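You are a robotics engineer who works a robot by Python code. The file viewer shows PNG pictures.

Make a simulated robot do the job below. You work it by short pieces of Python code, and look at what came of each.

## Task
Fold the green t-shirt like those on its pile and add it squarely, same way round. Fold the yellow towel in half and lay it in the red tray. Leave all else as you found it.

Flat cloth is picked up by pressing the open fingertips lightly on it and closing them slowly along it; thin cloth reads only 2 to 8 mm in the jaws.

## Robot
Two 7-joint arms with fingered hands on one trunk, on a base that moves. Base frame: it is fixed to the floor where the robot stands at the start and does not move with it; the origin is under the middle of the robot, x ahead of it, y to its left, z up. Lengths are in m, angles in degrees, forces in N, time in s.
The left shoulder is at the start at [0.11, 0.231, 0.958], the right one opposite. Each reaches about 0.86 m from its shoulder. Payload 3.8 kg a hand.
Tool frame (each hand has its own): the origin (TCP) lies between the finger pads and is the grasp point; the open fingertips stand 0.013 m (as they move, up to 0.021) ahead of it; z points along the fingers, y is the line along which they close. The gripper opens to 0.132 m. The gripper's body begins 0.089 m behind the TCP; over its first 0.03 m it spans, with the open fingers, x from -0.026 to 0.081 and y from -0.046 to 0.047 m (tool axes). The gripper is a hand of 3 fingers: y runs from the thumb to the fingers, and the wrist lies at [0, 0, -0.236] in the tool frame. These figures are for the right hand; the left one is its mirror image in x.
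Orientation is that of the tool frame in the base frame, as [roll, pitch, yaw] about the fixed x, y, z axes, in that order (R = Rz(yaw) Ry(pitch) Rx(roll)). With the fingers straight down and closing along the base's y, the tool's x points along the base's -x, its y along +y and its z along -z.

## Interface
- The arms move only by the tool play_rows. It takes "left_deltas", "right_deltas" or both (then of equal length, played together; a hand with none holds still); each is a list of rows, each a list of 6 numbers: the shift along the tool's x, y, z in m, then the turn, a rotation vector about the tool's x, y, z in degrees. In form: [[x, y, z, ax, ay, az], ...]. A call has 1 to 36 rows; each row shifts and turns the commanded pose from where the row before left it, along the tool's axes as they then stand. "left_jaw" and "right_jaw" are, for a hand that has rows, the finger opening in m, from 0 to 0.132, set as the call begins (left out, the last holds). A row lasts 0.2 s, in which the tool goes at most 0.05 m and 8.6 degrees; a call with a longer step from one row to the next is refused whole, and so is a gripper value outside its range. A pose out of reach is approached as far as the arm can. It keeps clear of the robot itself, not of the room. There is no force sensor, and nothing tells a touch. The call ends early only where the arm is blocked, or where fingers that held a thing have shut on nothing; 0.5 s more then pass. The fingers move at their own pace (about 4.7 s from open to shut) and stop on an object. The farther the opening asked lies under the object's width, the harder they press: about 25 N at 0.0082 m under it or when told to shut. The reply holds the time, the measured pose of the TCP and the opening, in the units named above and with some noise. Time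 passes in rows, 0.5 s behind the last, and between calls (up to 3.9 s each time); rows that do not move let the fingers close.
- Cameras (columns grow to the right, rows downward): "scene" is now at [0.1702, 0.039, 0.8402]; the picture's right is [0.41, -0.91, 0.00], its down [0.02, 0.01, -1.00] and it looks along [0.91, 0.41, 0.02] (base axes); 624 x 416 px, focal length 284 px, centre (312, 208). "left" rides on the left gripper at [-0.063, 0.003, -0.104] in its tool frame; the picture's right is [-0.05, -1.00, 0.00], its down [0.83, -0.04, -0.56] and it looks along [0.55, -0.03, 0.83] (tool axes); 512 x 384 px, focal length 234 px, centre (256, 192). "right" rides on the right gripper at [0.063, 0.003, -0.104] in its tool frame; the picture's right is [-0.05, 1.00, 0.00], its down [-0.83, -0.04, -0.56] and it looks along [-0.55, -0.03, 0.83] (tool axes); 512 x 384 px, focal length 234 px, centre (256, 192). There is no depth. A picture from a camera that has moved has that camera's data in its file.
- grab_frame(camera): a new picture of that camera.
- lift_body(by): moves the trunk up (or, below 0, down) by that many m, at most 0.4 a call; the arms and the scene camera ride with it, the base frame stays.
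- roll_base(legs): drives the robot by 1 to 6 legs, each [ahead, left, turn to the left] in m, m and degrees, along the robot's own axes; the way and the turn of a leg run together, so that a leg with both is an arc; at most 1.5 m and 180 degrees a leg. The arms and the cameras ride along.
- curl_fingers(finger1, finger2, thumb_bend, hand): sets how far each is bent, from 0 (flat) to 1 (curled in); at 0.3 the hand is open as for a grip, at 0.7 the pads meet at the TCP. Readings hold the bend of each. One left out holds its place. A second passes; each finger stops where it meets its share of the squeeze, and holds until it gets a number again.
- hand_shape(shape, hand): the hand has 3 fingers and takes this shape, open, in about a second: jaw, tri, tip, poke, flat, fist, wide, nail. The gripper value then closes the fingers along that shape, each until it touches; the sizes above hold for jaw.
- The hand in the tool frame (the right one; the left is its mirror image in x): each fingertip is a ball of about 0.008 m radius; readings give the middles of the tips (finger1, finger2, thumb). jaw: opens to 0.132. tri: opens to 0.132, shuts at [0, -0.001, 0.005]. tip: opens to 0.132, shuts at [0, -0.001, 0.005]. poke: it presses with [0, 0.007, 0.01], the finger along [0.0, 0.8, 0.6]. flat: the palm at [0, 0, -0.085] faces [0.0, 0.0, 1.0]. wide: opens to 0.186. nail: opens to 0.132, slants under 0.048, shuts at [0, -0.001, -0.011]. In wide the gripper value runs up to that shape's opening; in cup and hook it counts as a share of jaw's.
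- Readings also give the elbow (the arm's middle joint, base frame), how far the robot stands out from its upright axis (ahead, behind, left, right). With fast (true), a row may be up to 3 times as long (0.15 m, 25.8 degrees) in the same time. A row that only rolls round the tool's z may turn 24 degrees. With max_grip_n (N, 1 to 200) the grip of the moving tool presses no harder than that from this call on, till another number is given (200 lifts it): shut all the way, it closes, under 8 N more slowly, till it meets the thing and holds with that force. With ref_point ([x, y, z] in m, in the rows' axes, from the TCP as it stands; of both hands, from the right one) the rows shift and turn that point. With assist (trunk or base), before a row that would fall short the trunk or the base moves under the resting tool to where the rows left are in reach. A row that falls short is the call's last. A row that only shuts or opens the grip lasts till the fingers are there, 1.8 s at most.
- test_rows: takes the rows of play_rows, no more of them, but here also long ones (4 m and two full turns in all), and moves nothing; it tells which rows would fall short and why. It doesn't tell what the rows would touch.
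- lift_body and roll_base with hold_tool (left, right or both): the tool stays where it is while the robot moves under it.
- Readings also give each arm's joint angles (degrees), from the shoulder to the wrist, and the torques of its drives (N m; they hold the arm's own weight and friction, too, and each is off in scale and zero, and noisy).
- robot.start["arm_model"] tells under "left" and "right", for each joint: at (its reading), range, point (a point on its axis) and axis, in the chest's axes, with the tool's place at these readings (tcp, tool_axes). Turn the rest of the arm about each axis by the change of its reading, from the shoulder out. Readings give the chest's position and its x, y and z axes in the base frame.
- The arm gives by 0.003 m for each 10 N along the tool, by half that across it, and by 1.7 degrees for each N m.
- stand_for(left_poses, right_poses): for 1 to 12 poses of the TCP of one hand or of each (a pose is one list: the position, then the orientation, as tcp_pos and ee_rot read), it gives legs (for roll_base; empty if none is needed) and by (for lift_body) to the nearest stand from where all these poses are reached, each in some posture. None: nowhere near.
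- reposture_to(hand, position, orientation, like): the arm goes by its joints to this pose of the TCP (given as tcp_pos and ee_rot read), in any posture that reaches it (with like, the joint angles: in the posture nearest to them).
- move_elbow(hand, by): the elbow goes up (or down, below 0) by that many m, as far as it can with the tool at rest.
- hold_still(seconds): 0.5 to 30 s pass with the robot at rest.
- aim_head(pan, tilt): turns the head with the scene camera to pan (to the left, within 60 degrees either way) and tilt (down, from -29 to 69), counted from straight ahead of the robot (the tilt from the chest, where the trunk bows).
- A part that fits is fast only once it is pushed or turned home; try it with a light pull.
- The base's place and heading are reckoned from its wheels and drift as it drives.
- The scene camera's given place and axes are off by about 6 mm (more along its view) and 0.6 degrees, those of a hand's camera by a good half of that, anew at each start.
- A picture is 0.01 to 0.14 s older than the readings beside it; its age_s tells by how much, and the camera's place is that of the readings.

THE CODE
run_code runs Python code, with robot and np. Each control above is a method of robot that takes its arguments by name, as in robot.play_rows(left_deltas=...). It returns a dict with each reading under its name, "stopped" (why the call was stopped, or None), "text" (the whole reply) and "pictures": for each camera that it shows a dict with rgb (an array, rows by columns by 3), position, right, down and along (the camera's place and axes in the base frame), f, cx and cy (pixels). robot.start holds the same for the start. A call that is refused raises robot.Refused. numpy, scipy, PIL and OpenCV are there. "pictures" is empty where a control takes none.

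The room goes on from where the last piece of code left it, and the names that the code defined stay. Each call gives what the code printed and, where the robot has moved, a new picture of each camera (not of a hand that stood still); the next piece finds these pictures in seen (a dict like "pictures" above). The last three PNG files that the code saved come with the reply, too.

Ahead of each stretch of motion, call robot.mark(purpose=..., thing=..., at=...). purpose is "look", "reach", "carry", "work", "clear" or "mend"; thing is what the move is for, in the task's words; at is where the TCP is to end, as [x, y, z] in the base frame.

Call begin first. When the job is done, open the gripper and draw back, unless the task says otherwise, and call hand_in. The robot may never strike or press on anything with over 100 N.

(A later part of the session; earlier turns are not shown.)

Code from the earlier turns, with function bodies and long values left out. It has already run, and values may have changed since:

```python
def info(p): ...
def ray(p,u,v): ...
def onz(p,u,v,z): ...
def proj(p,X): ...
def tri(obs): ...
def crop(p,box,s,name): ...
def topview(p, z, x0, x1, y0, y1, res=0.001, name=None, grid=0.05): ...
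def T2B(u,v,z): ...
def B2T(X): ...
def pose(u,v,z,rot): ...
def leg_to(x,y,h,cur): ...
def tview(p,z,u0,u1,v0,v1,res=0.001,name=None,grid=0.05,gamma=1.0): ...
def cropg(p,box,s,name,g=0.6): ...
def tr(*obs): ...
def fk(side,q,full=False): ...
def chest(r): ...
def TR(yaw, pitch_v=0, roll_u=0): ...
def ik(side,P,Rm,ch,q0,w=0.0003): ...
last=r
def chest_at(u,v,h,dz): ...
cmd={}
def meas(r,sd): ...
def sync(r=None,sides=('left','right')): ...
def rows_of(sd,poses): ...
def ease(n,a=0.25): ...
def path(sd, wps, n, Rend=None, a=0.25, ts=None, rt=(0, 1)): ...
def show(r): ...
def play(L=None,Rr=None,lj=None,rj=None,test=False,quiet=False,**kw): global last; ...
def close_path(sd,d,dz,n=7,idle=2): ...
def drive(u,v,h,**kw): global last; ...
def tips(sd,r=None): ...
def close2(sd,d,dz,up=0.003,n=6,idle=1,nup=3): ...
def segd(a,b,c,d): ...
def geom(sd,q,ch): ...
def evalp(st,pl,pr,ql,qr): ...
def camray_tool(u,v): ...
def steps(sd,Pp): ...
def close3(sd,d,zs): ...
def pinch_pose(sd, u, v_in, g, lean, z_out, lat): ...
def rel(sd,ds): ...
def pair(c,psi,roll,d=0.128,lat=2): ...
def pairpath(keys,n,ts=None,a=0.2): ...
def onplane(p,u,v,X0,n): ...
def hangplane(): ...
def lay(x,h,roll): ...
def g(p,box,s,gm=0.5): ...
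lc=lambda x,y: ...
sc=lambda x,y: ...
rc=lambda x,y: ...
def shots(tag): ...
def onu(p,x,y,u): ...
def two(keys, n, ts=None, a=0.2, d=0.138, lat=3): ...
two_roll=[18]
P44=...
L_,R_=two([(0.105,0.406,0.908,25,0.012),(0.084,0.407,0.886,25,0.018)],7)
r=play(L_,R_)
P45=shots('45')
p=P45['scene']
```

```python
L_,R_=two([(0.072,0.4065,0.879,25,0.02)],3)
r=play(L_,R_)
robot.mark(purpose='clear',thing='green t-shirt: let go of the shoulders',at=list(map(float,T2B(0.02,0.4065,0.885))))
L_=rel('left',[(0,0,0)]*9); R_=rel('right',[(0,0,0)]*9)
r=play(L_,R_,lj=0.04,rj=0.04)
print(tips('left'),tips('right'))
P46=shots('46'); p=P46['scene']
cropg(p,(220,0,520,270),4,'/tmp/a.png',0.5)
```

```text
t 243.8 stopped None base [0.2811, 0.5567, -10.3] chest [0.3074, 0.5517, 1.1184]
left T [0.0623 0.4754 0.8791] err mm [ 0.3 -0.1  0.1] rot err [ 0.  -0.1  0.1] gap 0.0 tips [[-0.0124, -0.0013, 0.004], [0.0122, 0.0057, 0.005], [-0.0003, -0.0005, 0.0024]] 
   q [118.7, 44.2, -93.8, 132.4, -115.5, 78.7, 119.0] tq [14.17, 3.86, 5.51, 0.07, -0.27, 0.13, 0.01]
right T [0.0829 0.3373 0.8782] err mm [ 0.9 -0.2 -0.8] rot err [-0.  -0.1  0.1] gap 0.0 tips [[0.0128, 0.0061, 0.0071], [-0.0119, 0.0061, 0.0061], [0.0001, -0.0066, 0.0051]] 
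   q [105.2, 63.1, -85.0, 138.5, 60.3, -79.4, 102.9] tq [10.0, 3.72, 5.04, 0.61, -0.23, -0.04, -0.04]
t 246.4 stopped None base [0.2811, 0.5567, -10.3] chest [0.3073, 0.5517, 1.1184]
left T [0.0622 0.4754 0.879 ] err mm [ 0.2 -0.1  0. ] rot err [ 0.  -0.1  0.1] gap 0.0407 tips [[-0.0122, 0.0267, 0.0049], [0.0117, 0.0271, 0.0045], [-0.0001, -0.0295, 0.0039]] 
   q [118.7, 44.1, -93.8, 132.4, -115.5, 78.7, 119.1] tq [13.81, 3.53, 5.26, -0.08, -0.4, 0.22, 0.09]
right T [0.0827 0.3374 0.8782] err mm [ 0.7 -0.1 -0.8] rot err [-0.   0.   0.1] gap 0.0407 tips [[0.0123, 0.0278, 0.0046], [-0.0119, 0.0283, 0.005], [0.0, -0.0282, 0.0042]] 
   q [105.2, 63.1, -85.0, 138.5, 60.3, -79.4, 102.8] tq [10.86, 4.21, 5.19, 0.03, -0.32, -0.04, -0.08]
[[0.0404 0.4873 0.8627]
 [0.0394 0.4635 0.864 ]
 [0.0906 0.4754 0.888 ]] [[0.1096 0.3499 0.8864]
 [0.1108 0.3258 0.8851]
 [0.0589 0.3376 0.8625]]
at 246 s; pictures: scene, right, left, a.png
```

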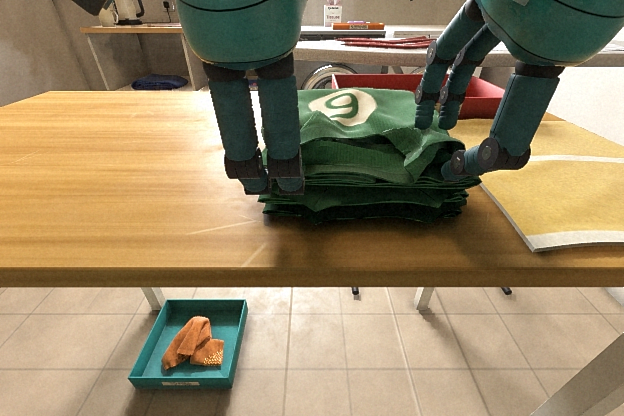

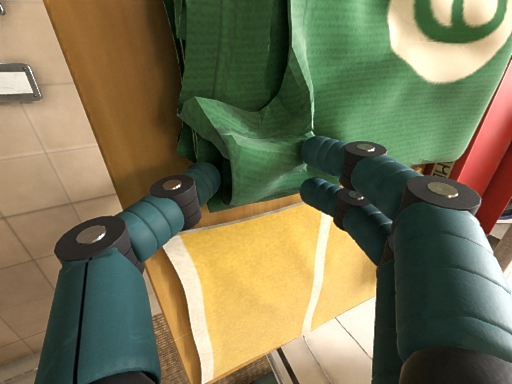

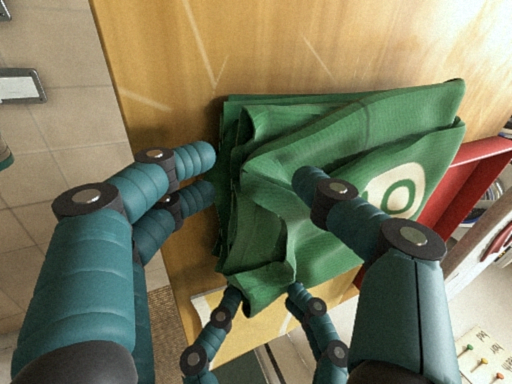

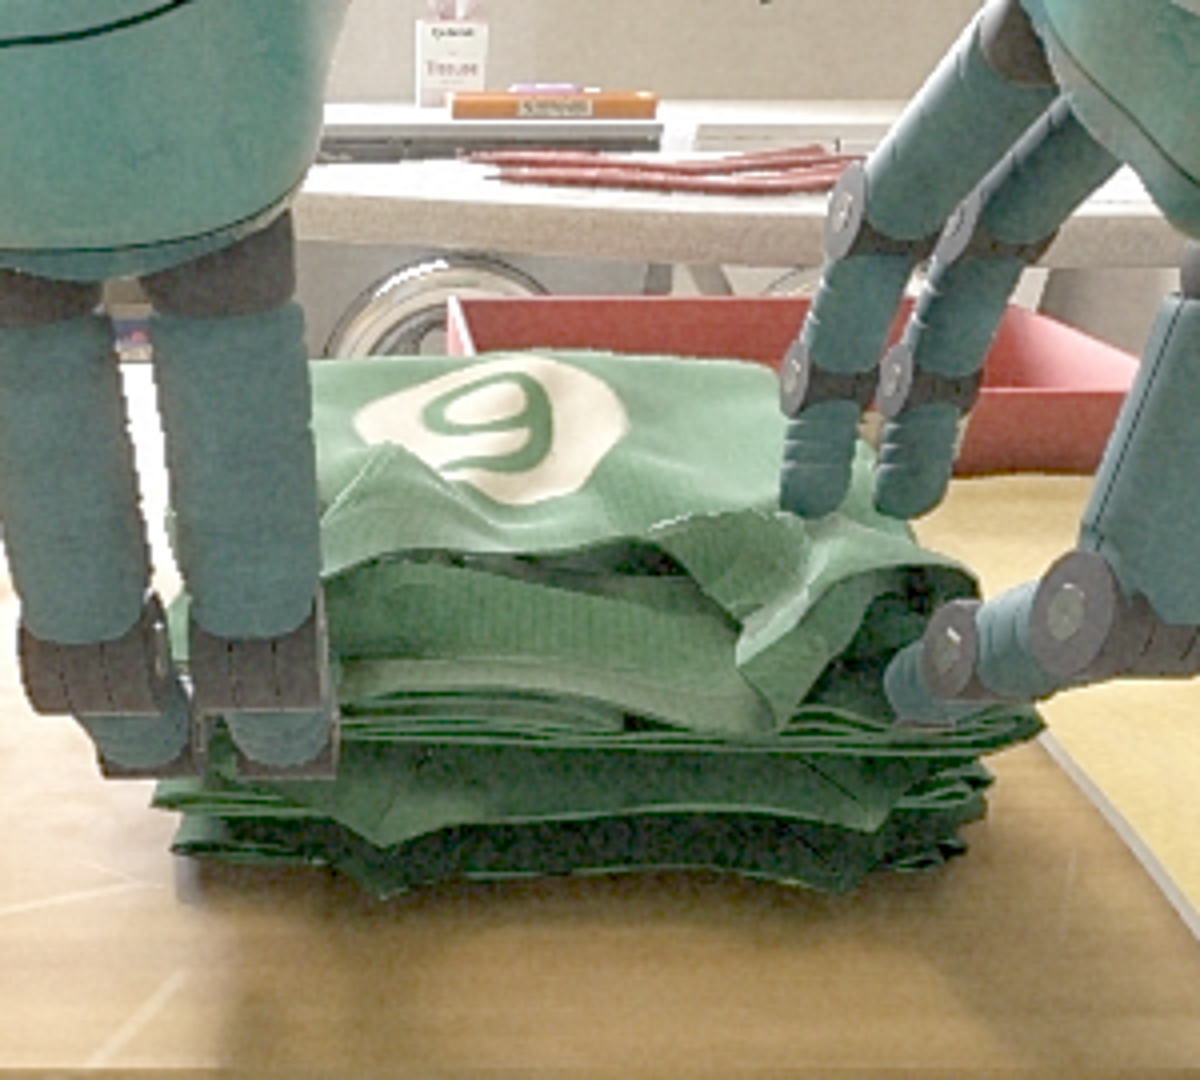

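```python
robot.mark(purpose='clear',thing='green t-shirt: smooth the shoulders and draw back',at=list(map(float,T2B(0.06,0.4065,0.98))))
L_,R_=two([(0.066,0.4065,0.877,6,0.02),(0.04,0.4065,0.874,0,0.012),(0.012,0.4065,0.874,0,0.004),(0.008,0.4065,0.90,0,0.0),(0.07,0.4065,0.99,0,0.0)],18,ts=[0.22,0.42,0.6,0.72,1.0],a=0.1)
r=play(L_,R_,test=True)
if 'every row' in r['text']:
    r=play(L_,R_); two_roll[0]=0
    P47=shots('47'); p=P47['scene']
    cropg(p,(220,0,520,270),4,'/tmp/a.png',0.5)
    tview(P47['left'],0.86,0.0,0.36,0.25,0.56,res=0.0005,name='/tmp/c.png',gamma=0.8)
    tview(P47['right'],0.86,0.0,0.36,0.25,0.56,res=0.0005,name='/tmp/b.png',gamma=0.8)
```

```text
every row is in reach
left fingertips at the last pose, as now bent (base frame): [[0.664, 0.524, 0.984], [0.659, 0.501, 0.985], [0.718, 0.503, 0.986]]
right fingertips at the last pose, as now bent (base frame): [[0.695, 0.38, 0.985], [0.692, 0.356, 0.984], [0.637, 0.378, 0.985]]
t 250.5 stopped None base [0.2811, 0.5567, -10.3] chest [0.3079, 0.5518, 1.1169]
left T [0.0702 0.4753 0.9899] err mm [ 0.2 -0.2 -0.1] rot err [-0.1  0.1 -0.1] gap 0.0407 tips [[-0.0121, 0.0279, 0.0054], [0.0117, 0.0271, 0.0045], [-0.0001, -0.0295, 0.0039]] 
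   q [125.1, 51.1, -80.4, 110.8, -71.0, 82.7, 86.4] tq [15.06, 2.91, 6.16, -1.05, -0.09, -0.07, 0.11]
right T [0.0702 0.3381 0.9895] err mm [ 0.2  0.6 -0.5] rot err [ 0.  -0.1  0.3] gap 0.0407 tips [[0.0123, 0.0278, 0.0046], [-0.0119, 0.0283, 0.005], [0.0, -0.0282, 0.0042]] 
   q [117.3, 65.6, -74.2, 118.7, 107.6, -87.1, 78.9] tq [12.08, 3.69, 5.81, -1.55, -0.02, 0.09, -0.06]
at 250 s; pictures: scene, right, left, a.png, c.png, b.png
```

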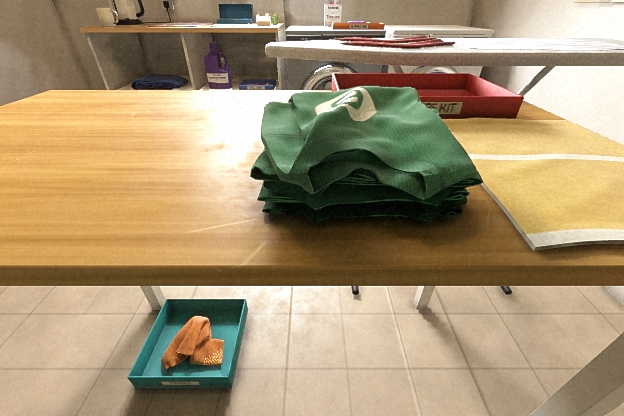

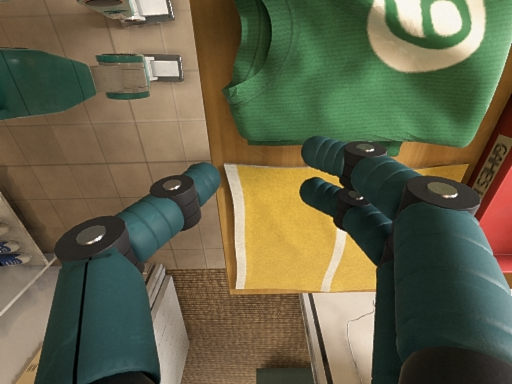

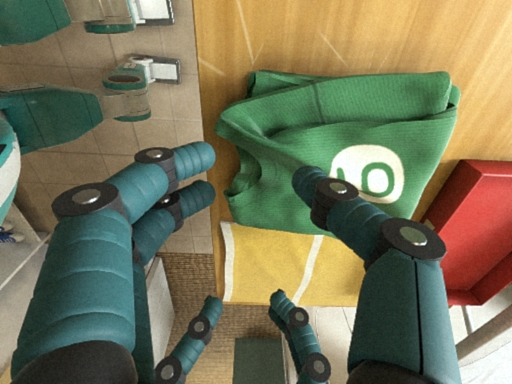

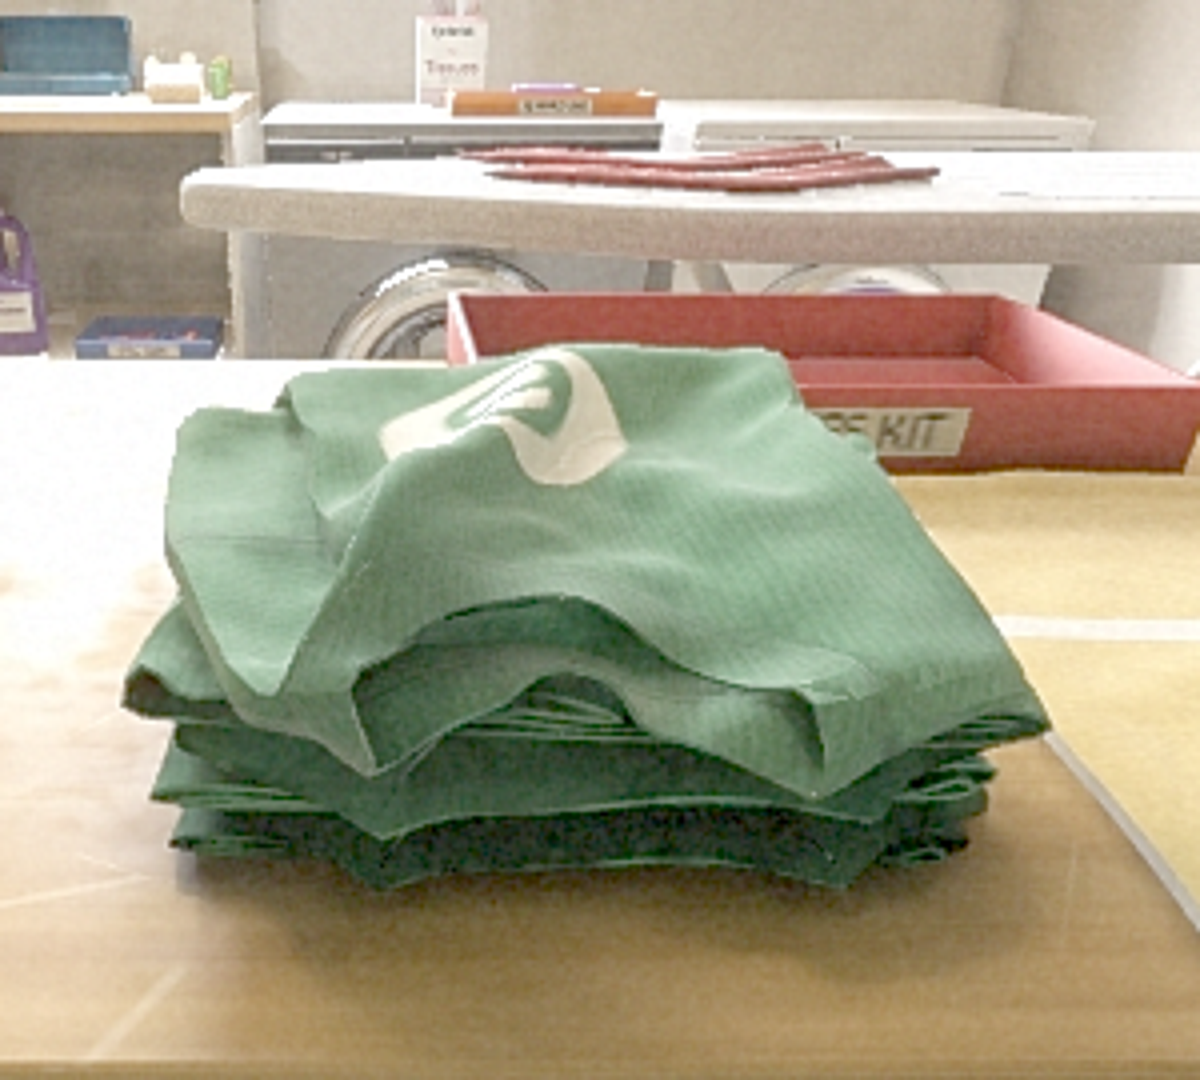

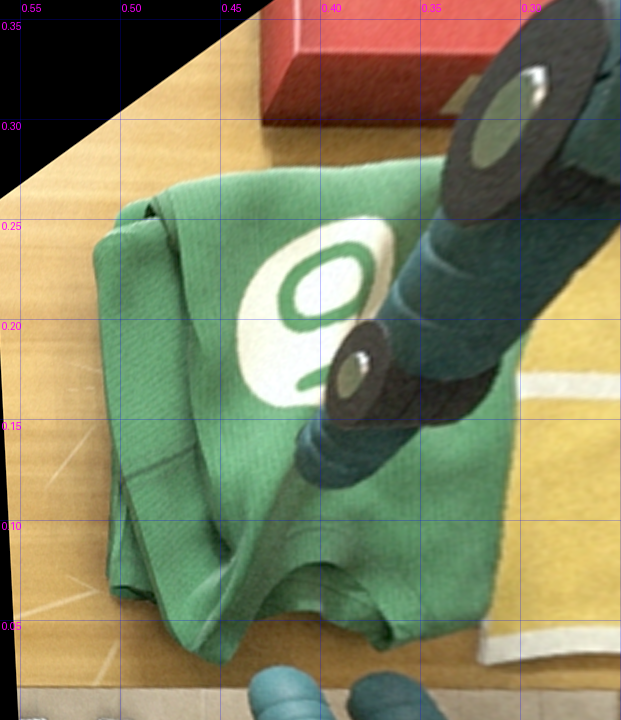

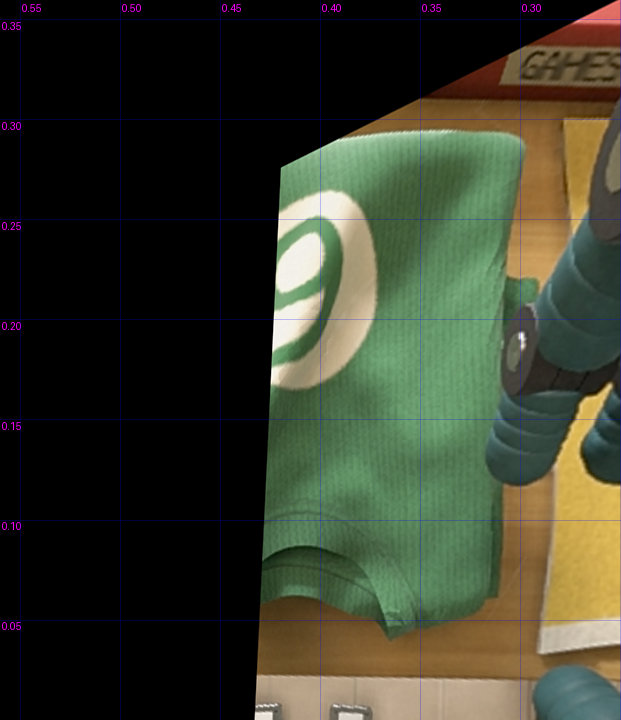

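```python
cropg(P47['left'],(205,55,470,250),4,'/tmp/c.png',0.8)
cropg(P47['right'],(215,0,512,165),4,'/tmp/b.png',0.8)
cropg(P47['scene'],(245,75,490,230),5,'/tmp/a.png',0.55)
```

```text
at 250 s; pictures: c.png, b.png, a.png
```

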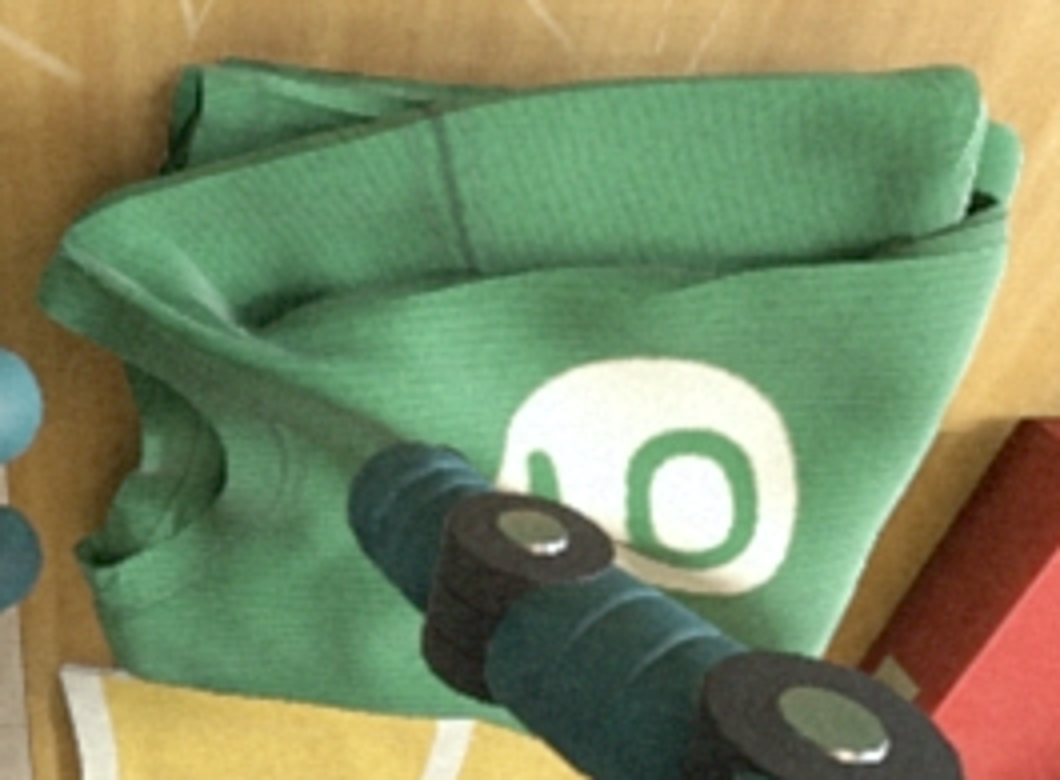

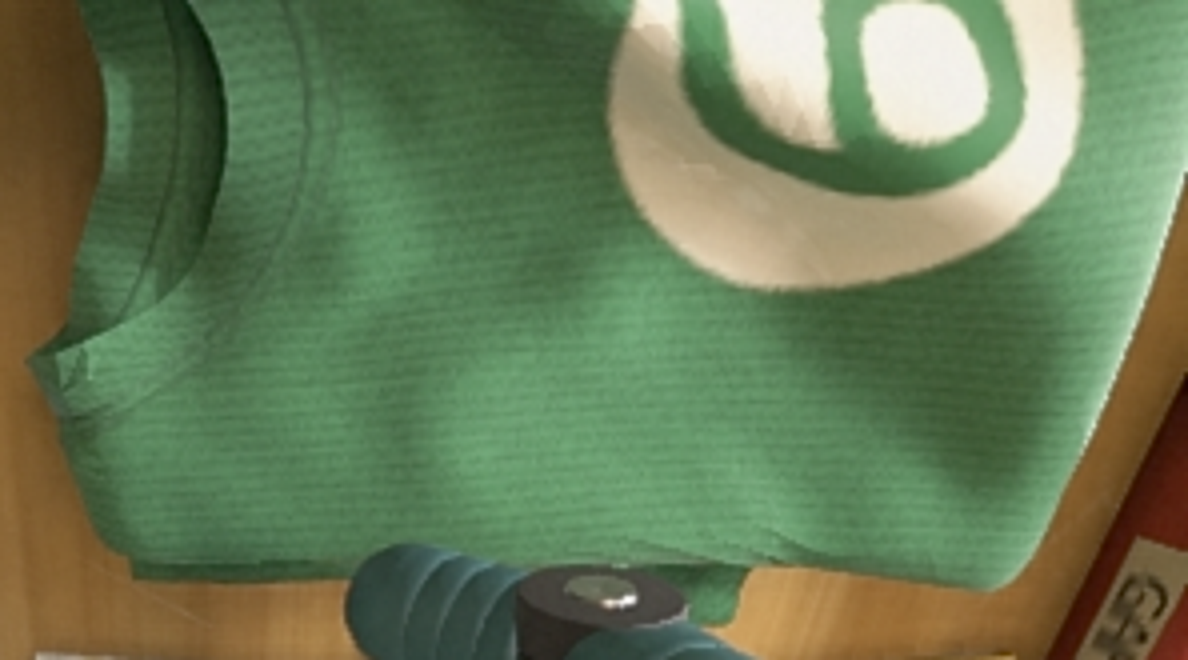

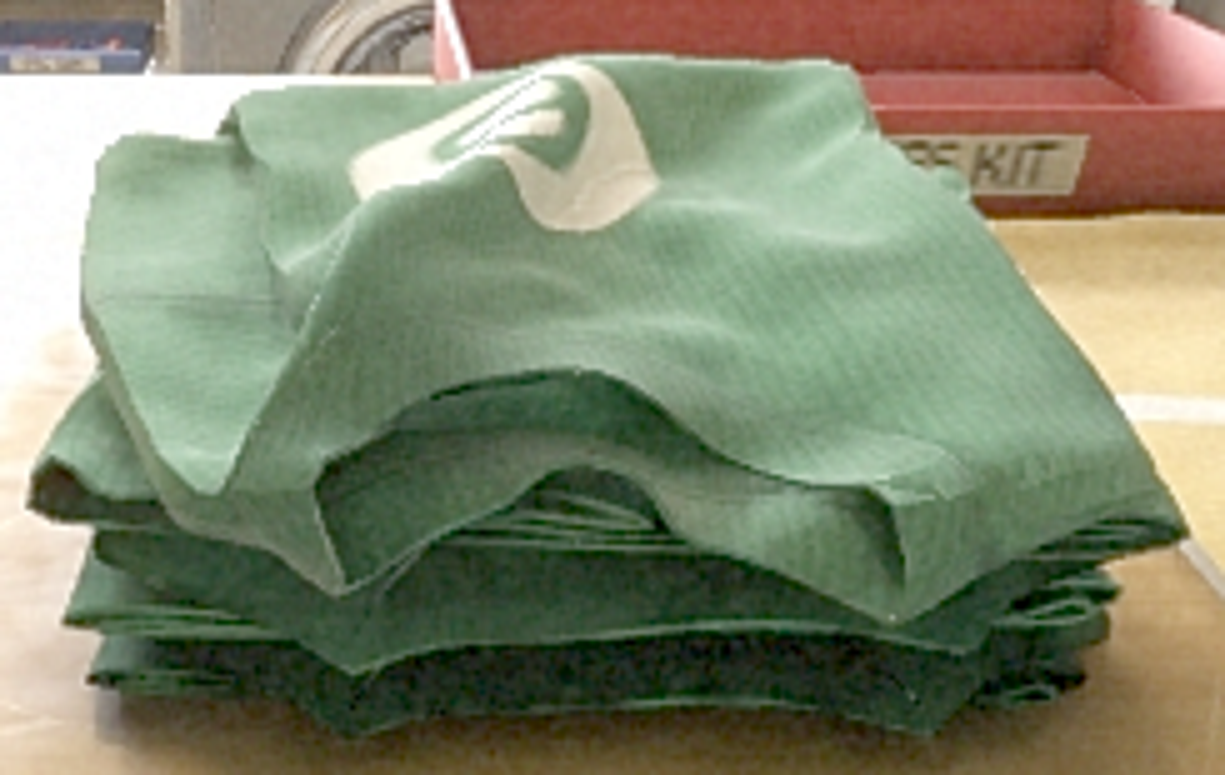

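```python
S=lambda x,y:(P47['scene'],245+x/5,75+y/5)
Lc=lambda x,y:(P47['left'],205+x/4,55+y/4)
Rc=lambda x,y:(P47['right'],215+x/4,y/4)
for k,obs in {
 'collar tip R':[S(893,620),Lc(78,548),Rc(28,360)],
 'collar tip L':[S(342,595),Lc(38,298)],
 'shoulder L':[S(215,495),Lc(66,238)],
 'seam outer':[S(90,297),Lc(437,117)],
 'seam inner':[S(280,298),Lc(473,270)],
 'front neck':[S(580,368),Lc(226,480),Rc(226,130)],
 'back neck':[S(585,465),Lc(141,440),Rc(106,110)],
 'print near':[S(500,152),Lc(497,480)],
 'print right':[S(657,185),Rc(800,290)],
 'print left':[S(350,165),Lc(660,358)],
 'print far':[S(560,60),Lc(797,490),Rc(1083,50)],
 'cuff L':[S(120,138),Lc(972,75)],
 'fold L':[S(238,100),Lc(1005,215)],
 'fold R':[S(845,66),Rc(1020,570)],
 'hem L':[S(30,500),Lc(187,68)],
 'hem R':[S(1187,535),Rc(133,577)],
 'cuff R':[S(962,175),Rc(738,620)],
 }.items():
    x,e=tr(*obs); print(k,x.round(3),np.round(e,1).tolist())
```

```text
collar tip R [0.036 0.363 0.846] [[2.2, -1.5], [1.8, -1.8], [-2.4, 0.5]]
collar tip L [0.027 0.449 0.856] [[0.9, -0.4], [-0.1, -0.7]]
shoulder L [0.036 0.468 0.867] [[-0.0, 0.0], [0.0, 0.0]]
seam outer [0.12  0.498 0.865] [[-0.6, 0.2], [0.1, 0.7]]
seam inner [0.137 0.462 0.858] [[-0.4, 0.2], [0.0, 0.5]]
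front neck [0.082 0.406 0.868] [[2.4, -2.0], [3.6, -2.4], [-5.2, 1.2]]
back neck [0.058 0.411 0.861] [[-0.7, -0.6], [3.4, -0.5], [-4.9, 1.8]]
print near [0.148 0.417 0.885] [[-0.2, 0.1], [-0.0, 0.2]]
print right [0.216 0.37  0.859] [[-1.2, -0.1], [-0.9, 1.8]]
print left [0.185 0.447 0.872] [[-0.3, 0.2], [-0.0, 0.4]]
print far [0.236 0.405 0.881] [[-10.2, 2.1], [2.3, 8.7], [-12.4, 10.2]]
cuff L [0.236 0.509 0.864] [[-2.7, 1.0], [-0.5, 4.6]]
fold L [0.257 0.48  0.867] [[-3.2, 1.4], [-0.7, 5.2]]
fold R [0.28  0.306 0.873] [[-1.1, 0.0], [-0.9, 1.5]]
hem L [0.064 0.502 0.851] [[-1.2, 0.3], [0.3, 1.2]]
hem R [0.061 0.307 0.846] [[0.3, -0.0], [0.1, -0.2]]
cuff R [0.223 0.29  0.859] [[-1.2, 0.1], [-0.6, 1.2]]
at 250 s; pictures: none, as the robot has not moved
```

```python
robot.mark(purpose='work',thing='green t-shirt: smooth the ridge out of its front',at=list(map(float,T2B(0.15,0.465,0.879))))
Lp=path('left',[(0.125,0.41,0.95),(0.152,0.374,0.905),(0.152,0.372,0.880)],10,Rend=TR(-90,0,-3))
Rp=path('right',[(0.09,0.235,0.99)],7)
Rp=Rp+[Rp[-1]]*3
sv=cmd['left']
cmd['left']=Lp[-1]
Lp2=path('left',[(0.151,0.42,0.8785),(0.150,0.463,0.8785)],10,a=0.15)
cmd['left']=sv
Lp=Lp+Lp2; Rp=Rp+[Rp[-1]]*len(Lp2)
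r=play(Lp,Rp,test=True)
if 'every row' in r['text']:
    r=play(Lp,Rp,lj=0.06)
    print(tips('left'))
    P48=shots('48')
    cropg(P48['scene'],(245,65,490,230),5,'/tmp/a.png',0.55)
```

```text
every row is in reach
left fingertips at the last pose, as now bent (base frame): [[0.74, 0.499, 0.873], [0.736, 0.475, 0.874], [0.795, 0.477, 0.874]]
right fingertips at the last pose, as now bent (base frame): [[0.698, 0.276, 0.985], [0.694, 0.252, 0.984], [0.639, 0.273, 0.985]]
t 254.8 stopped None base [0.2811, 0.5567, -10.3] chest [0.3078, 0.5518, 1.1171]
left T [0.1511 0.4625 0.8785] err mm [ 1.1 -0.5  0. ] rot err [-0.2 -0.1 -0.1] gap 0.0596 tips [[-0.0125, 0.0379, 0.0052], [0.0122, 0.038, 0.005], [0.0003, -0.0389, 0.0039]] 
   q [114.4, 42.1, -87.0, 94.0, -81.7, 75.6, 75.4] tq [16.14, 4.13, 6.17, -0.59, 0.01, 0.21, 0.07]
right T [0.091  0.2352 0.9898] err mm [ 1.   0.2 -0.2] rot err [ 0.  -0.2  0.2] gap 0.0407 tips [[0.0123, 0.0278, 0.0046], [-0.0119, 0.0283, 0.005], [0.0, -0.0282, 0.0042]] 
   q [112.7, 81.2, -74.0, 117.9, 108.0, -88.3, 62.0] tq [10.37, 3.54, 5.88, -1.64, 0.1, 0.01, -0.07]
[[0.1132 0.4747 0.8725]
 [0.1131 0.4501 0.8741]
 [0.19   0.4619 0.8747]]
at 255 s; pictures: scene, right, left, a.png
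```

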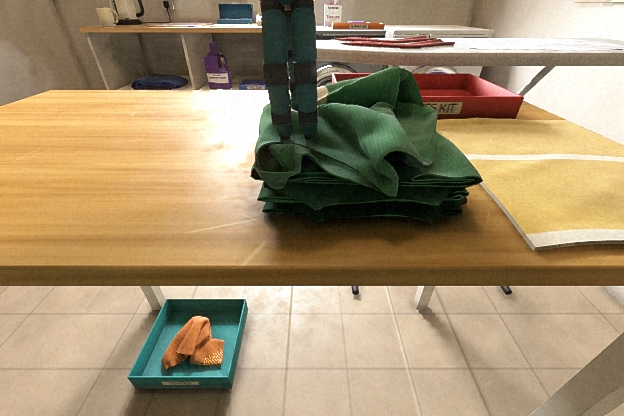

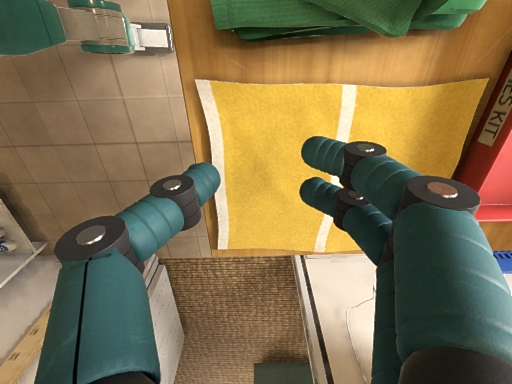

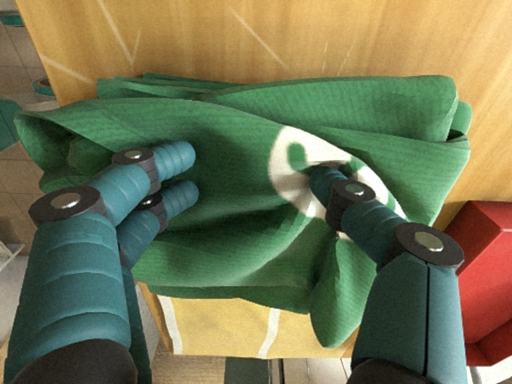

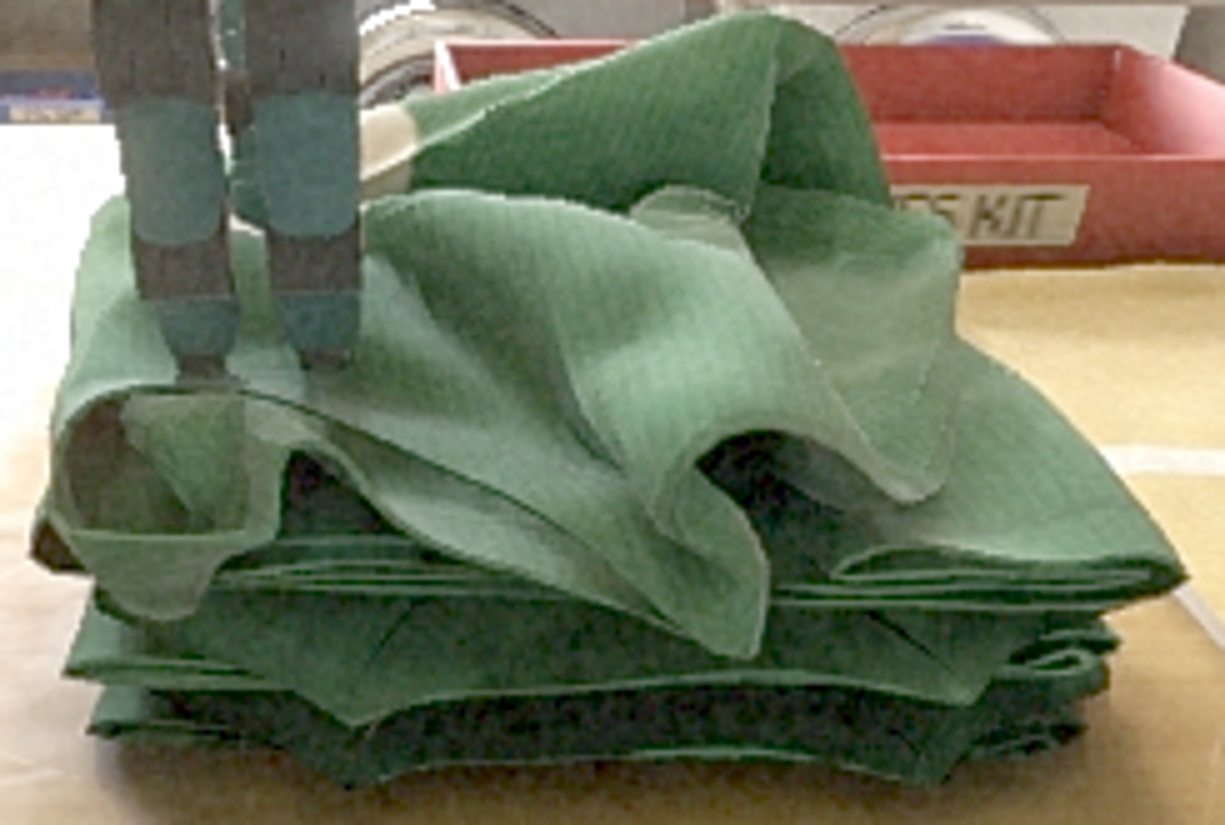

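```python
P49=shots('49')
cropg(P49['scene'],(245,55,490,230),5,'/tmp/a.png',0.55)
cropg(P49['left'],(0,50,512,370),2,'/tmp/c.png',0.8)
cropg(P49['right'],(190,0,512,100),4,'/tmp/b.png',0.8)
print(last['text'][:1500])
```

```text
time_s: 254.8
left_tcp_pos: [0.7664, 0.4821, 0.8785]
left_ee_rot: [-179.9, -3.2, -99.9]
left_finger_gap: 0.0596
left_shape: jaw
left_bend: [0.52, 0.52, 0.52]
left_fingertips: [[-0.0125, 0.0379, 0.0052], [0.0122, 0.038, 0.005], [0.0003, -0.0389, 0.0039]]
left_joint angles: [114.4, 42.1, -87.0, 94.0, -81.7, 75.6, 75.4]
left_joint torques: [16.14, 4.13, 6.17, -0.59, 0.01, 0.21, 0.07]
left_elbow: [0.716, 0.7838, 1.1691]
right_tcp_pos: [0.6684, 0.2684, 0.9898]
right_ee_rot: [179.8, -3.0, 80.4]
right_finger_gap: 0.0407
right_shape: jaw
right_bend: [0.58, 0.57, 0.58]
right_fingertips: [[0.0123, 0.0278, 0.0046], [-0.0119, 0.0283, 0.005], [0.0, -0.0282, 0.0042]]
right_joint angles: [112.7, 81.2, -74.0, 117.9, 108.0, -88.3, 62.0]
right_joint torques: [10.37, 3.54, 5.88, -1.64, 0.1, 0.01, -0.07]
right_elbow: [0.4609, 0.0379, 1.2122]
left joints allow a turn about the tool's z of: [240.0, -100.0]
right joints allow a turn about the tool's z of: [110.0, -230.0]
trunk travel left (down, up): [-0.415, 0.066]
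robot x, y, heading: [0.2811, 0.5567, -10.3]
stands out: [0.56, 0.28, 0.37, 0.55]
chest position: [0.3078, 0.5518, 1.1171]
chest axes: [[0.9146, -0.1643, -0.3694], [0.1768, 0.9842, 0.0], [0.3635, -0.0653, 0.9293]]
head pan, tilt: [0.0, 35.0]
at 259 s; pictures: a.png, c.png, b.png
```

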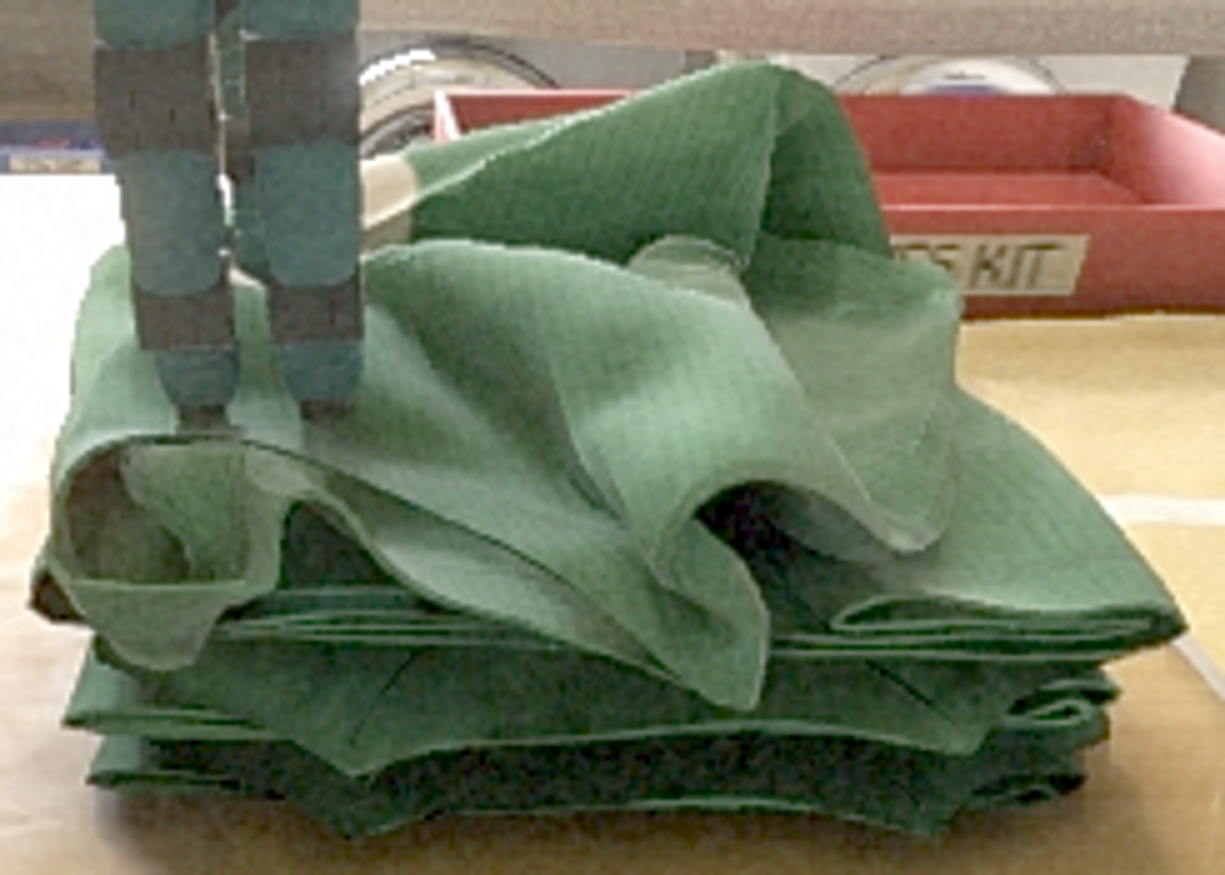

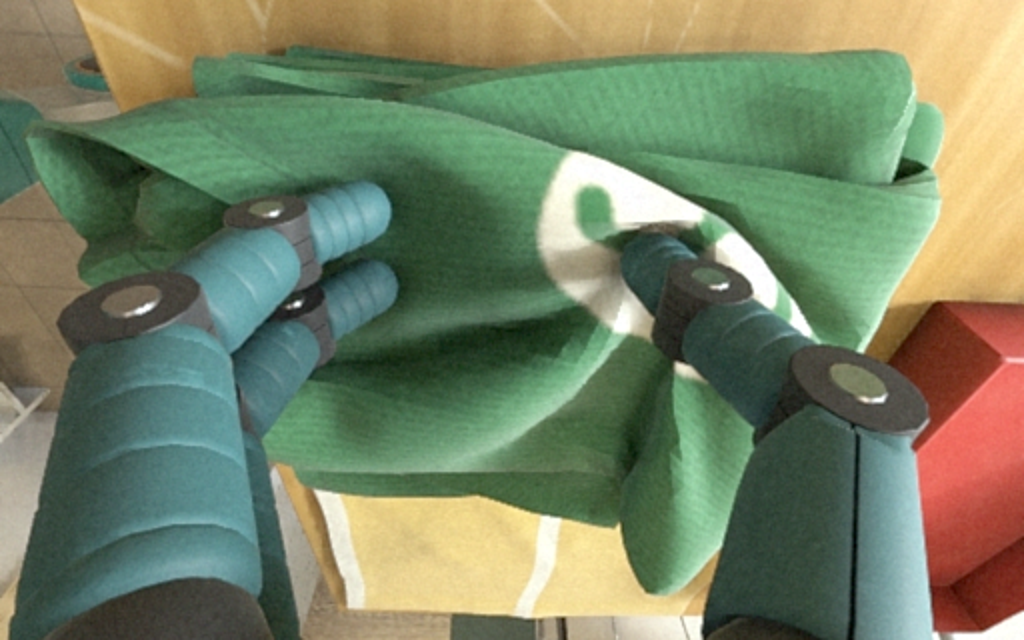

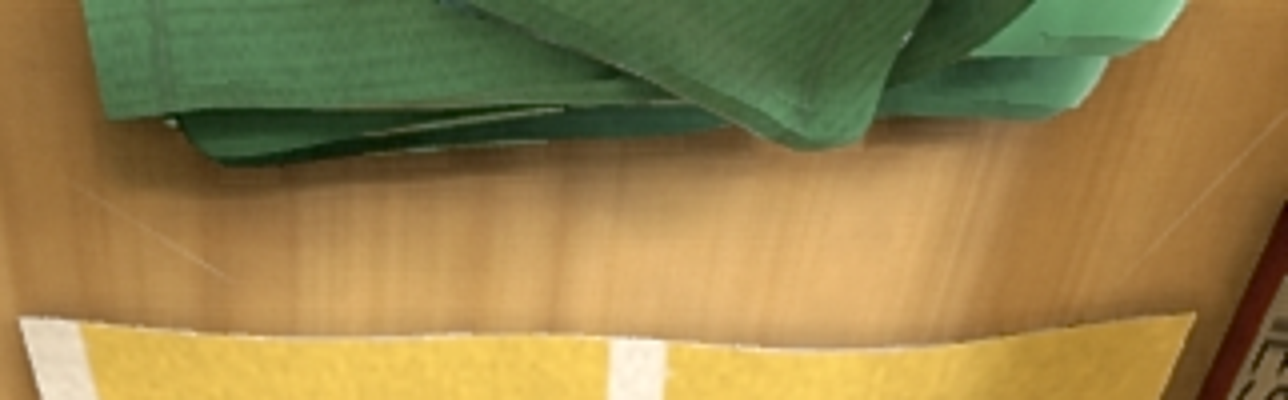

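```python
robot.mark(purpose='mend',thing='green t-shirt: slide its top layer back into place',at=list(map(float,T2B(0.15,0.42,0.877))))
Lp=path('left',[(0.150,0.445,0.8772),(0.150,0.422,0.8768)],8,a=0.2)
r=play(Lp,None)
print(tips('left'))
P50=shots('50')
cropg(P50['scene'],(245,55,490,230),5,'/tmp/a.png',0.55)
cropg(P50['left'],(0,20,512,370),2,'/tmp/c.png',0.8)
```

```text
t 261.2 stopped None base [0.2811, 0.5567, -10.3] chest [0.3078, 0.5518, 1.1173]
left T [0.1502 0.4219 0.8764] err mm [ 0.2 -0.1 -0.4] rot err [-0.1 -0.1  0. ] gap 0.0595 tips [[-0.0125, 0.0379, 0.0052], [0.0122, 0.038, 0.005], [0.0003, -0.0389, 0.0039]] 
   q [115.9, 35.4, -87.7, 88.4, -80.9, 75.5, 76.7] tq [17.51, 4.18, 6.35, -0.93, -0.04, -0.05, 0.15]
right T [0.091  0.2353 0.9898] err mm [ 1.   0.3 -0.2] rot err [ 0.  -0.2  0.3] gap 0.0407 tips [[0.0123, 0.0278, 0.0046], [-0.0119, 0.0283, 0.005], [0.0, -0.0282, 0.0042]] 
   q [112.6, 81.2, -74.0, 117.9, 108.0, -88.2, 62.0] tq [10.45, 3.97, 5.91, -1.63, 0.13, 0.1, -0.1]
[[0.1123 0.4341 0.8705]
 [0.1122 0.4095 0.872 ]
 [0.1891 0.4214 0.8726]]
at 261 s; pictures: scene, left, a.png, c.png
```

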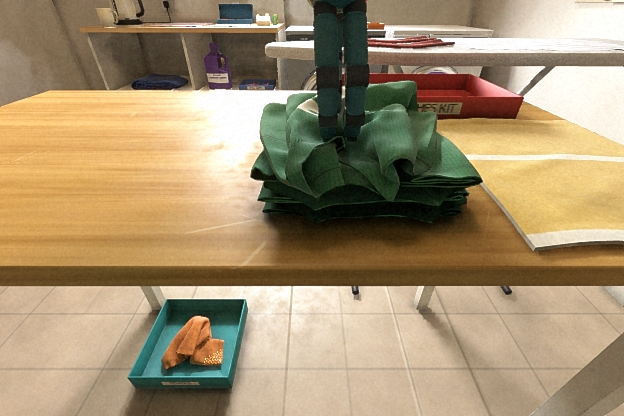

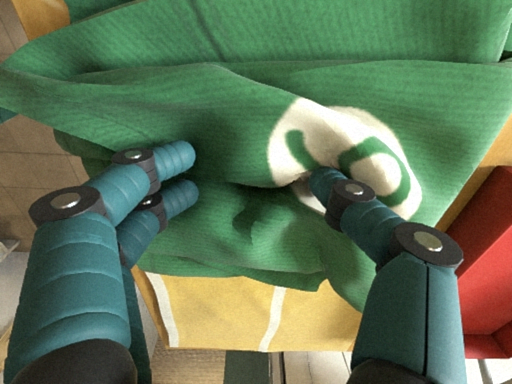

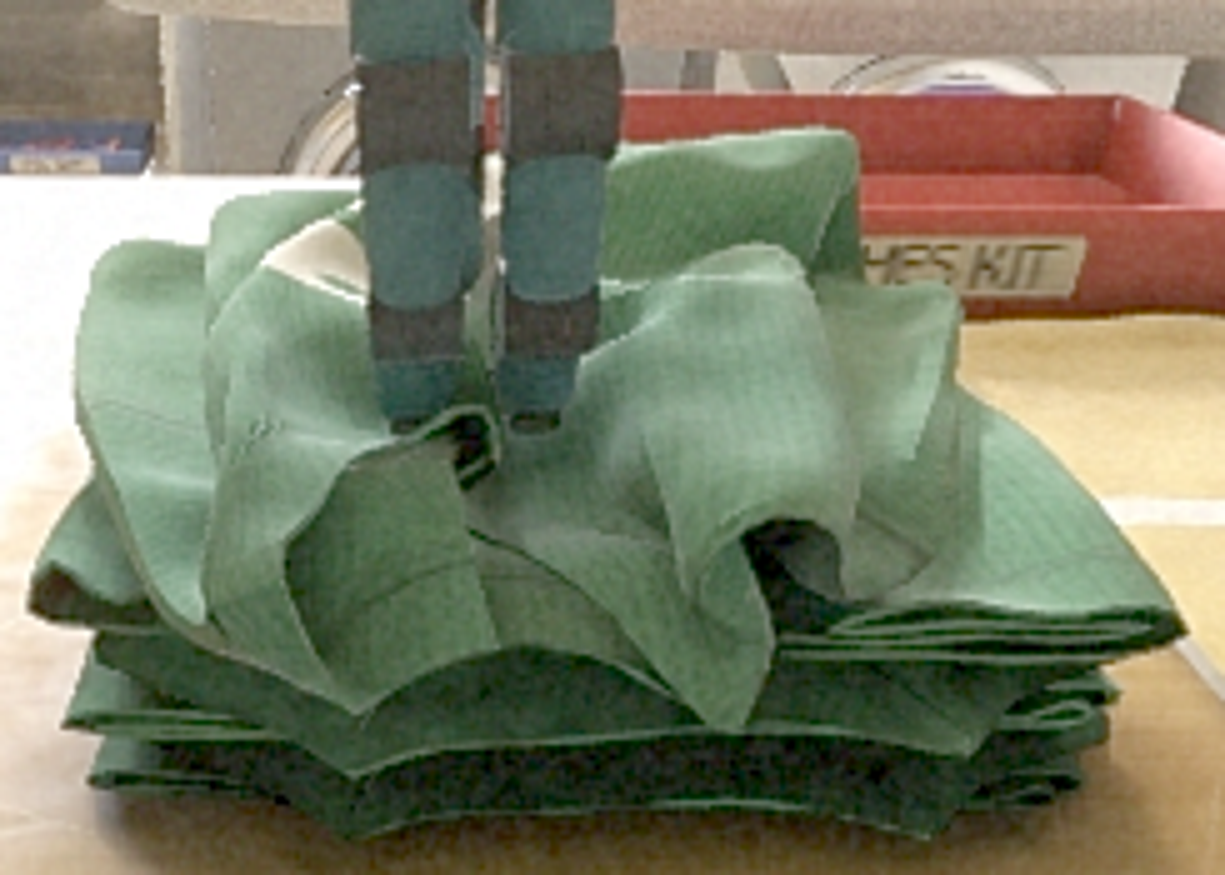

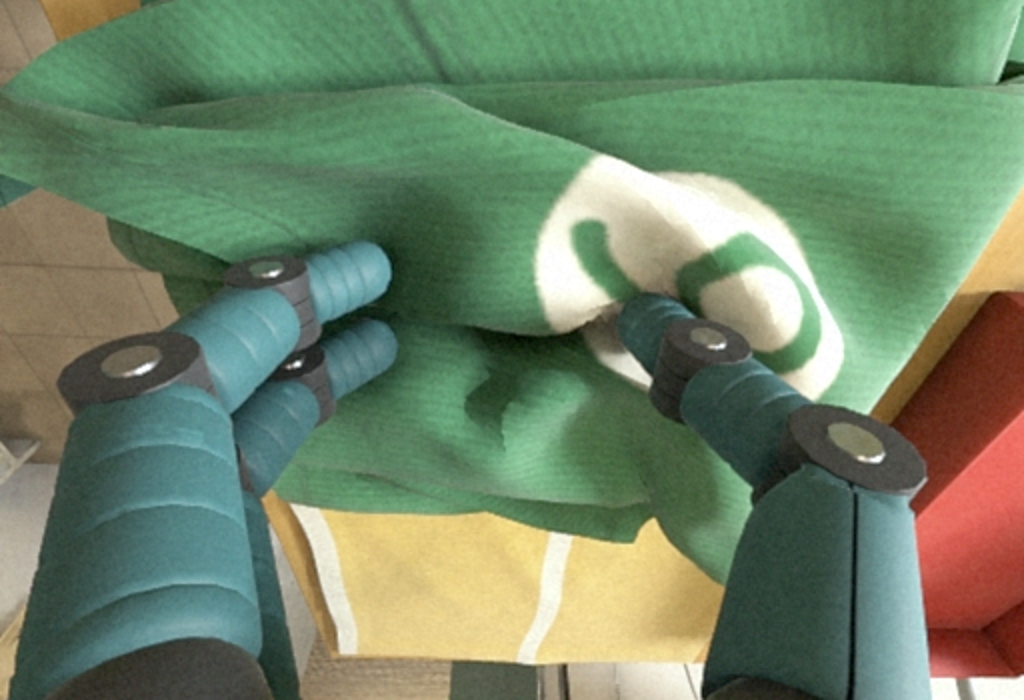

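```python
S=lambda x,y:(P50['scene'],245+x/5,55+y/5)
Lc=lambda x,y:(P50['left'],x/2,20+y/2)
for k,obs in {
 'crest far':[S(770,245),Lc(648,475)],
 'crest far2':[S(770,245),Lc(620,500)],
 'crest mid':[S(800,380),Lc(450,495)],
 'crest near':[S(800,490),Lc(330,465)],
 'crest near2':[S(820,500),Lc(290,495)],
 'sleeve cuff':[S(955,290),Lc(635,542)],
 'far ridge':[S(830,130),Lc(730,585)],
 'left ridge':[S(215,330),Lc(420,87)],
 'print corner':[S(262,265),Lc(600,155)],
 'shoulder L':[S(205,625),Lc(0,90)],
 }.items():
    x,e=tr(*obs); print(k,x.round(3),np.round(e,1).tolist())
p=P50['scene']
for k,(x,y) in {'arch top':(780,515),'arch R':(850,560),'arch R foot':(845,600),'collar tip R':(740,728),'collar tip L':(360,712),'neck':(480,410)}.items():
    print(k,[onu(p,245+x/5,55+y/5,u).round(3) for u in (0.04,0.06,0.08)])
```

```text
crest far [0.204 0.348 0.868] [[-2.5, 2.8], [0.4, 5.7]]
crest far2 [0.192 0.349 0.875] [[0.1, -0.2], [-0.1, -0.4]]
crest mid [0.131 0.353 0.871] [[4.7, -5.6], [-0.3, -9.9]]
crest near [0.09  0.363 0.866] [[6.4, -6.5], [0.1, -11.2]]
crest near2 [0.078 0.361 0.873] [[9.8, -10.7], [0.4, -17.6]]
sleeve cuff [0.212 0.295 0.859] [[0.1, -0.2], [-0.1, -0.3]]
far ridge [0.233 0.326 0.893] [[0.3, -0.6], [-0.2, -1.2]]
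left ridge [0.13  0.475 0.876] [[-1.1, 0.2], [0.5, 3.3]]
print corner [0.165 0.466 0.878] [[-0.2, 0.1], [-0.0, 0.5]]
shoulder L [0.037 0.469 0.862] [[0.8, -0.1], [-1.0, -1.6]]
arch top [array([0.04 , 0.387, 0.878]), array([0.06 , 0.38 , 0.869]), array([0.08 , 0.373, 0.859])]
arch R [array([0.04 , 0.376, 0.871]), array([0.06 , 0.368, 0.861]), array([0.08 , 0.359, 0.851])]
arch R foot [array([0.04 , 0.375, 0.864]), array([0.06 , 0.367, 0.854]), array([0.08 , 0.359, 0.843])]
collar tip R [array([0.04 , 0.387, 0.842]), array([0.06 , 0.38 , 0.828]), array([0.08 , 0.373, 0.815])]
collar tip L [array([0.04 , 0.447, 0.845]), array([0.06 , 0.446, 0.832]), array([0.08 , 0.446, 0.819])]
neck [array([0.04 , 0.431, 0.894]), array([0.06 , 0.429, 0.886]), array([0.08 , 0.426, 0.878])]
at 261 s; pictures: none, as the robot has not moved
```

```python
robot.mark(purpose='mend',thing='green t-shirt: draw the right side of its front out flat',at=list(map(float,T2B(0.128,0.361,0.872))))
Lp=path('left',[(0.150,0.424,0.905),(0.135,0.47,0.955),(0.12,0.52,0.98)],9)
Rp=path('right',[(0.11,0.29,0.975),(0.128,0.356,0.925),(0.128,0.361,0.895),(0.128,0.361,0.873)],14,Rend=TR(81,0,3))
Lp=Lp+[Lp[-1]]*(len(Rp)-len(Lp))
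for a,b in zip(Lp,Rp): print(B2T(a[0]).round(3),B2T(b[0]).round(3),round(B2T(a[0])[1]-B2T(b[0])[1],3))
r=play(Lp,Rp,test=True)
if 'every row' in r['text']:
    r=play(Lp,Rp,rj=0.077)
    print(tips('right'))
    P51=shots('51')
    cropg(P51['scene'],(245,55,490,230),5,'/tmp/a.png',0.55)
```

```text
[0.15  0.422 0.882] [0.091 0.238 0.99 ] 0.184
[0.15  0.423 0.898] [0.094 0.245 0.989] 0.178
[0.149 0.429 0.917] [0.099 0.258 0.986] 0.171
[0.144 0.444 0.935] [0.105 0.274 0.981] 0.17
[0.137 0.463 0.95 ] [0.11  0.291 0.975] 0.173
[0.131 0.481 0.963] [0.115 0.308 0.967] 0.174
[0.126 0.501 0.973] [0.121 0.326 0.957] 0.175
[0.121 0.515 0.978] [0.125 0.342 0.945] 0.174
[0.12 0.52 0.98] [0.128 0.353 0.932] 0.167
[0.12 0.52 0.98] [0.128 0.358 0.916] 0.162
[0.12 0.52 0.98] [0.128 0.361 0.897] 0.159
[0.12 0.52 0.98] [0.128 0.361 0.884] 0.159
[0.12 0.52 0.98] [0.128 0.361 0.876] 0.159
[0.12 0.52 0.98] [0.128 0.361 0.873] 0.159
every row is in reach
left fingertips at the last pose, as now bent (base frame): [[0.711, 0.562, 0.974], [0.707, 0.538, 0.975], [0.785, 0.537, 0.976]]
right fingertips at the last pose, as now bent (base frame): [[0.757, 0.389, 0.868], [0.751, 0.366, 0.866], [0.699, 0.396, 0.868]]
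t 264.6 stopped None base [0.2811, 0.5567, -10.3] chest [0.3076, 0.5516, 1.1176]
left T [0.1205 0.5196 0.9797] err mm [ 0.5 -0.4 -0.3] rot err [-0.1  0.  -0.1] gap 0.0595 tips [[-0.0125, 0.0379, 0.0052], [0.0122, 0.038, 0.005], [0.0003, -0.0389, 0.0039]] 
   q [121.1, 56.0, -81.3, 105.2, -73.0, 83.9, 75.2] tq [14.88, 3.33, 6.25, -1.47, -0.03, 0.0, 0.11]
right T [0.1287 0.3615 0.8727] err mm [ 0.7  0.5 -0.3] rot err [-0.2  0.1  0.3] gap 0.0759 tips [[0.0128, 0.0461, 0.0048], [-0.0124, 0.0469, 0.0048], [0.0004, -0.0474, 0.0043]] 
   q [106.8, 54.8, -81.4, 106.5, 93.8, -78.6, 82.9] tq [13.26, 5.29, 6.12, -0.17, 0.01, 0.1, -0.07]
[[0.1762 0.3674 0.8681]
 [0.1732 0.3424 0.8669]
 [0.0819 0.3692 0.8688]]
at 265 s; pictures: scene, right, left, a.png
```

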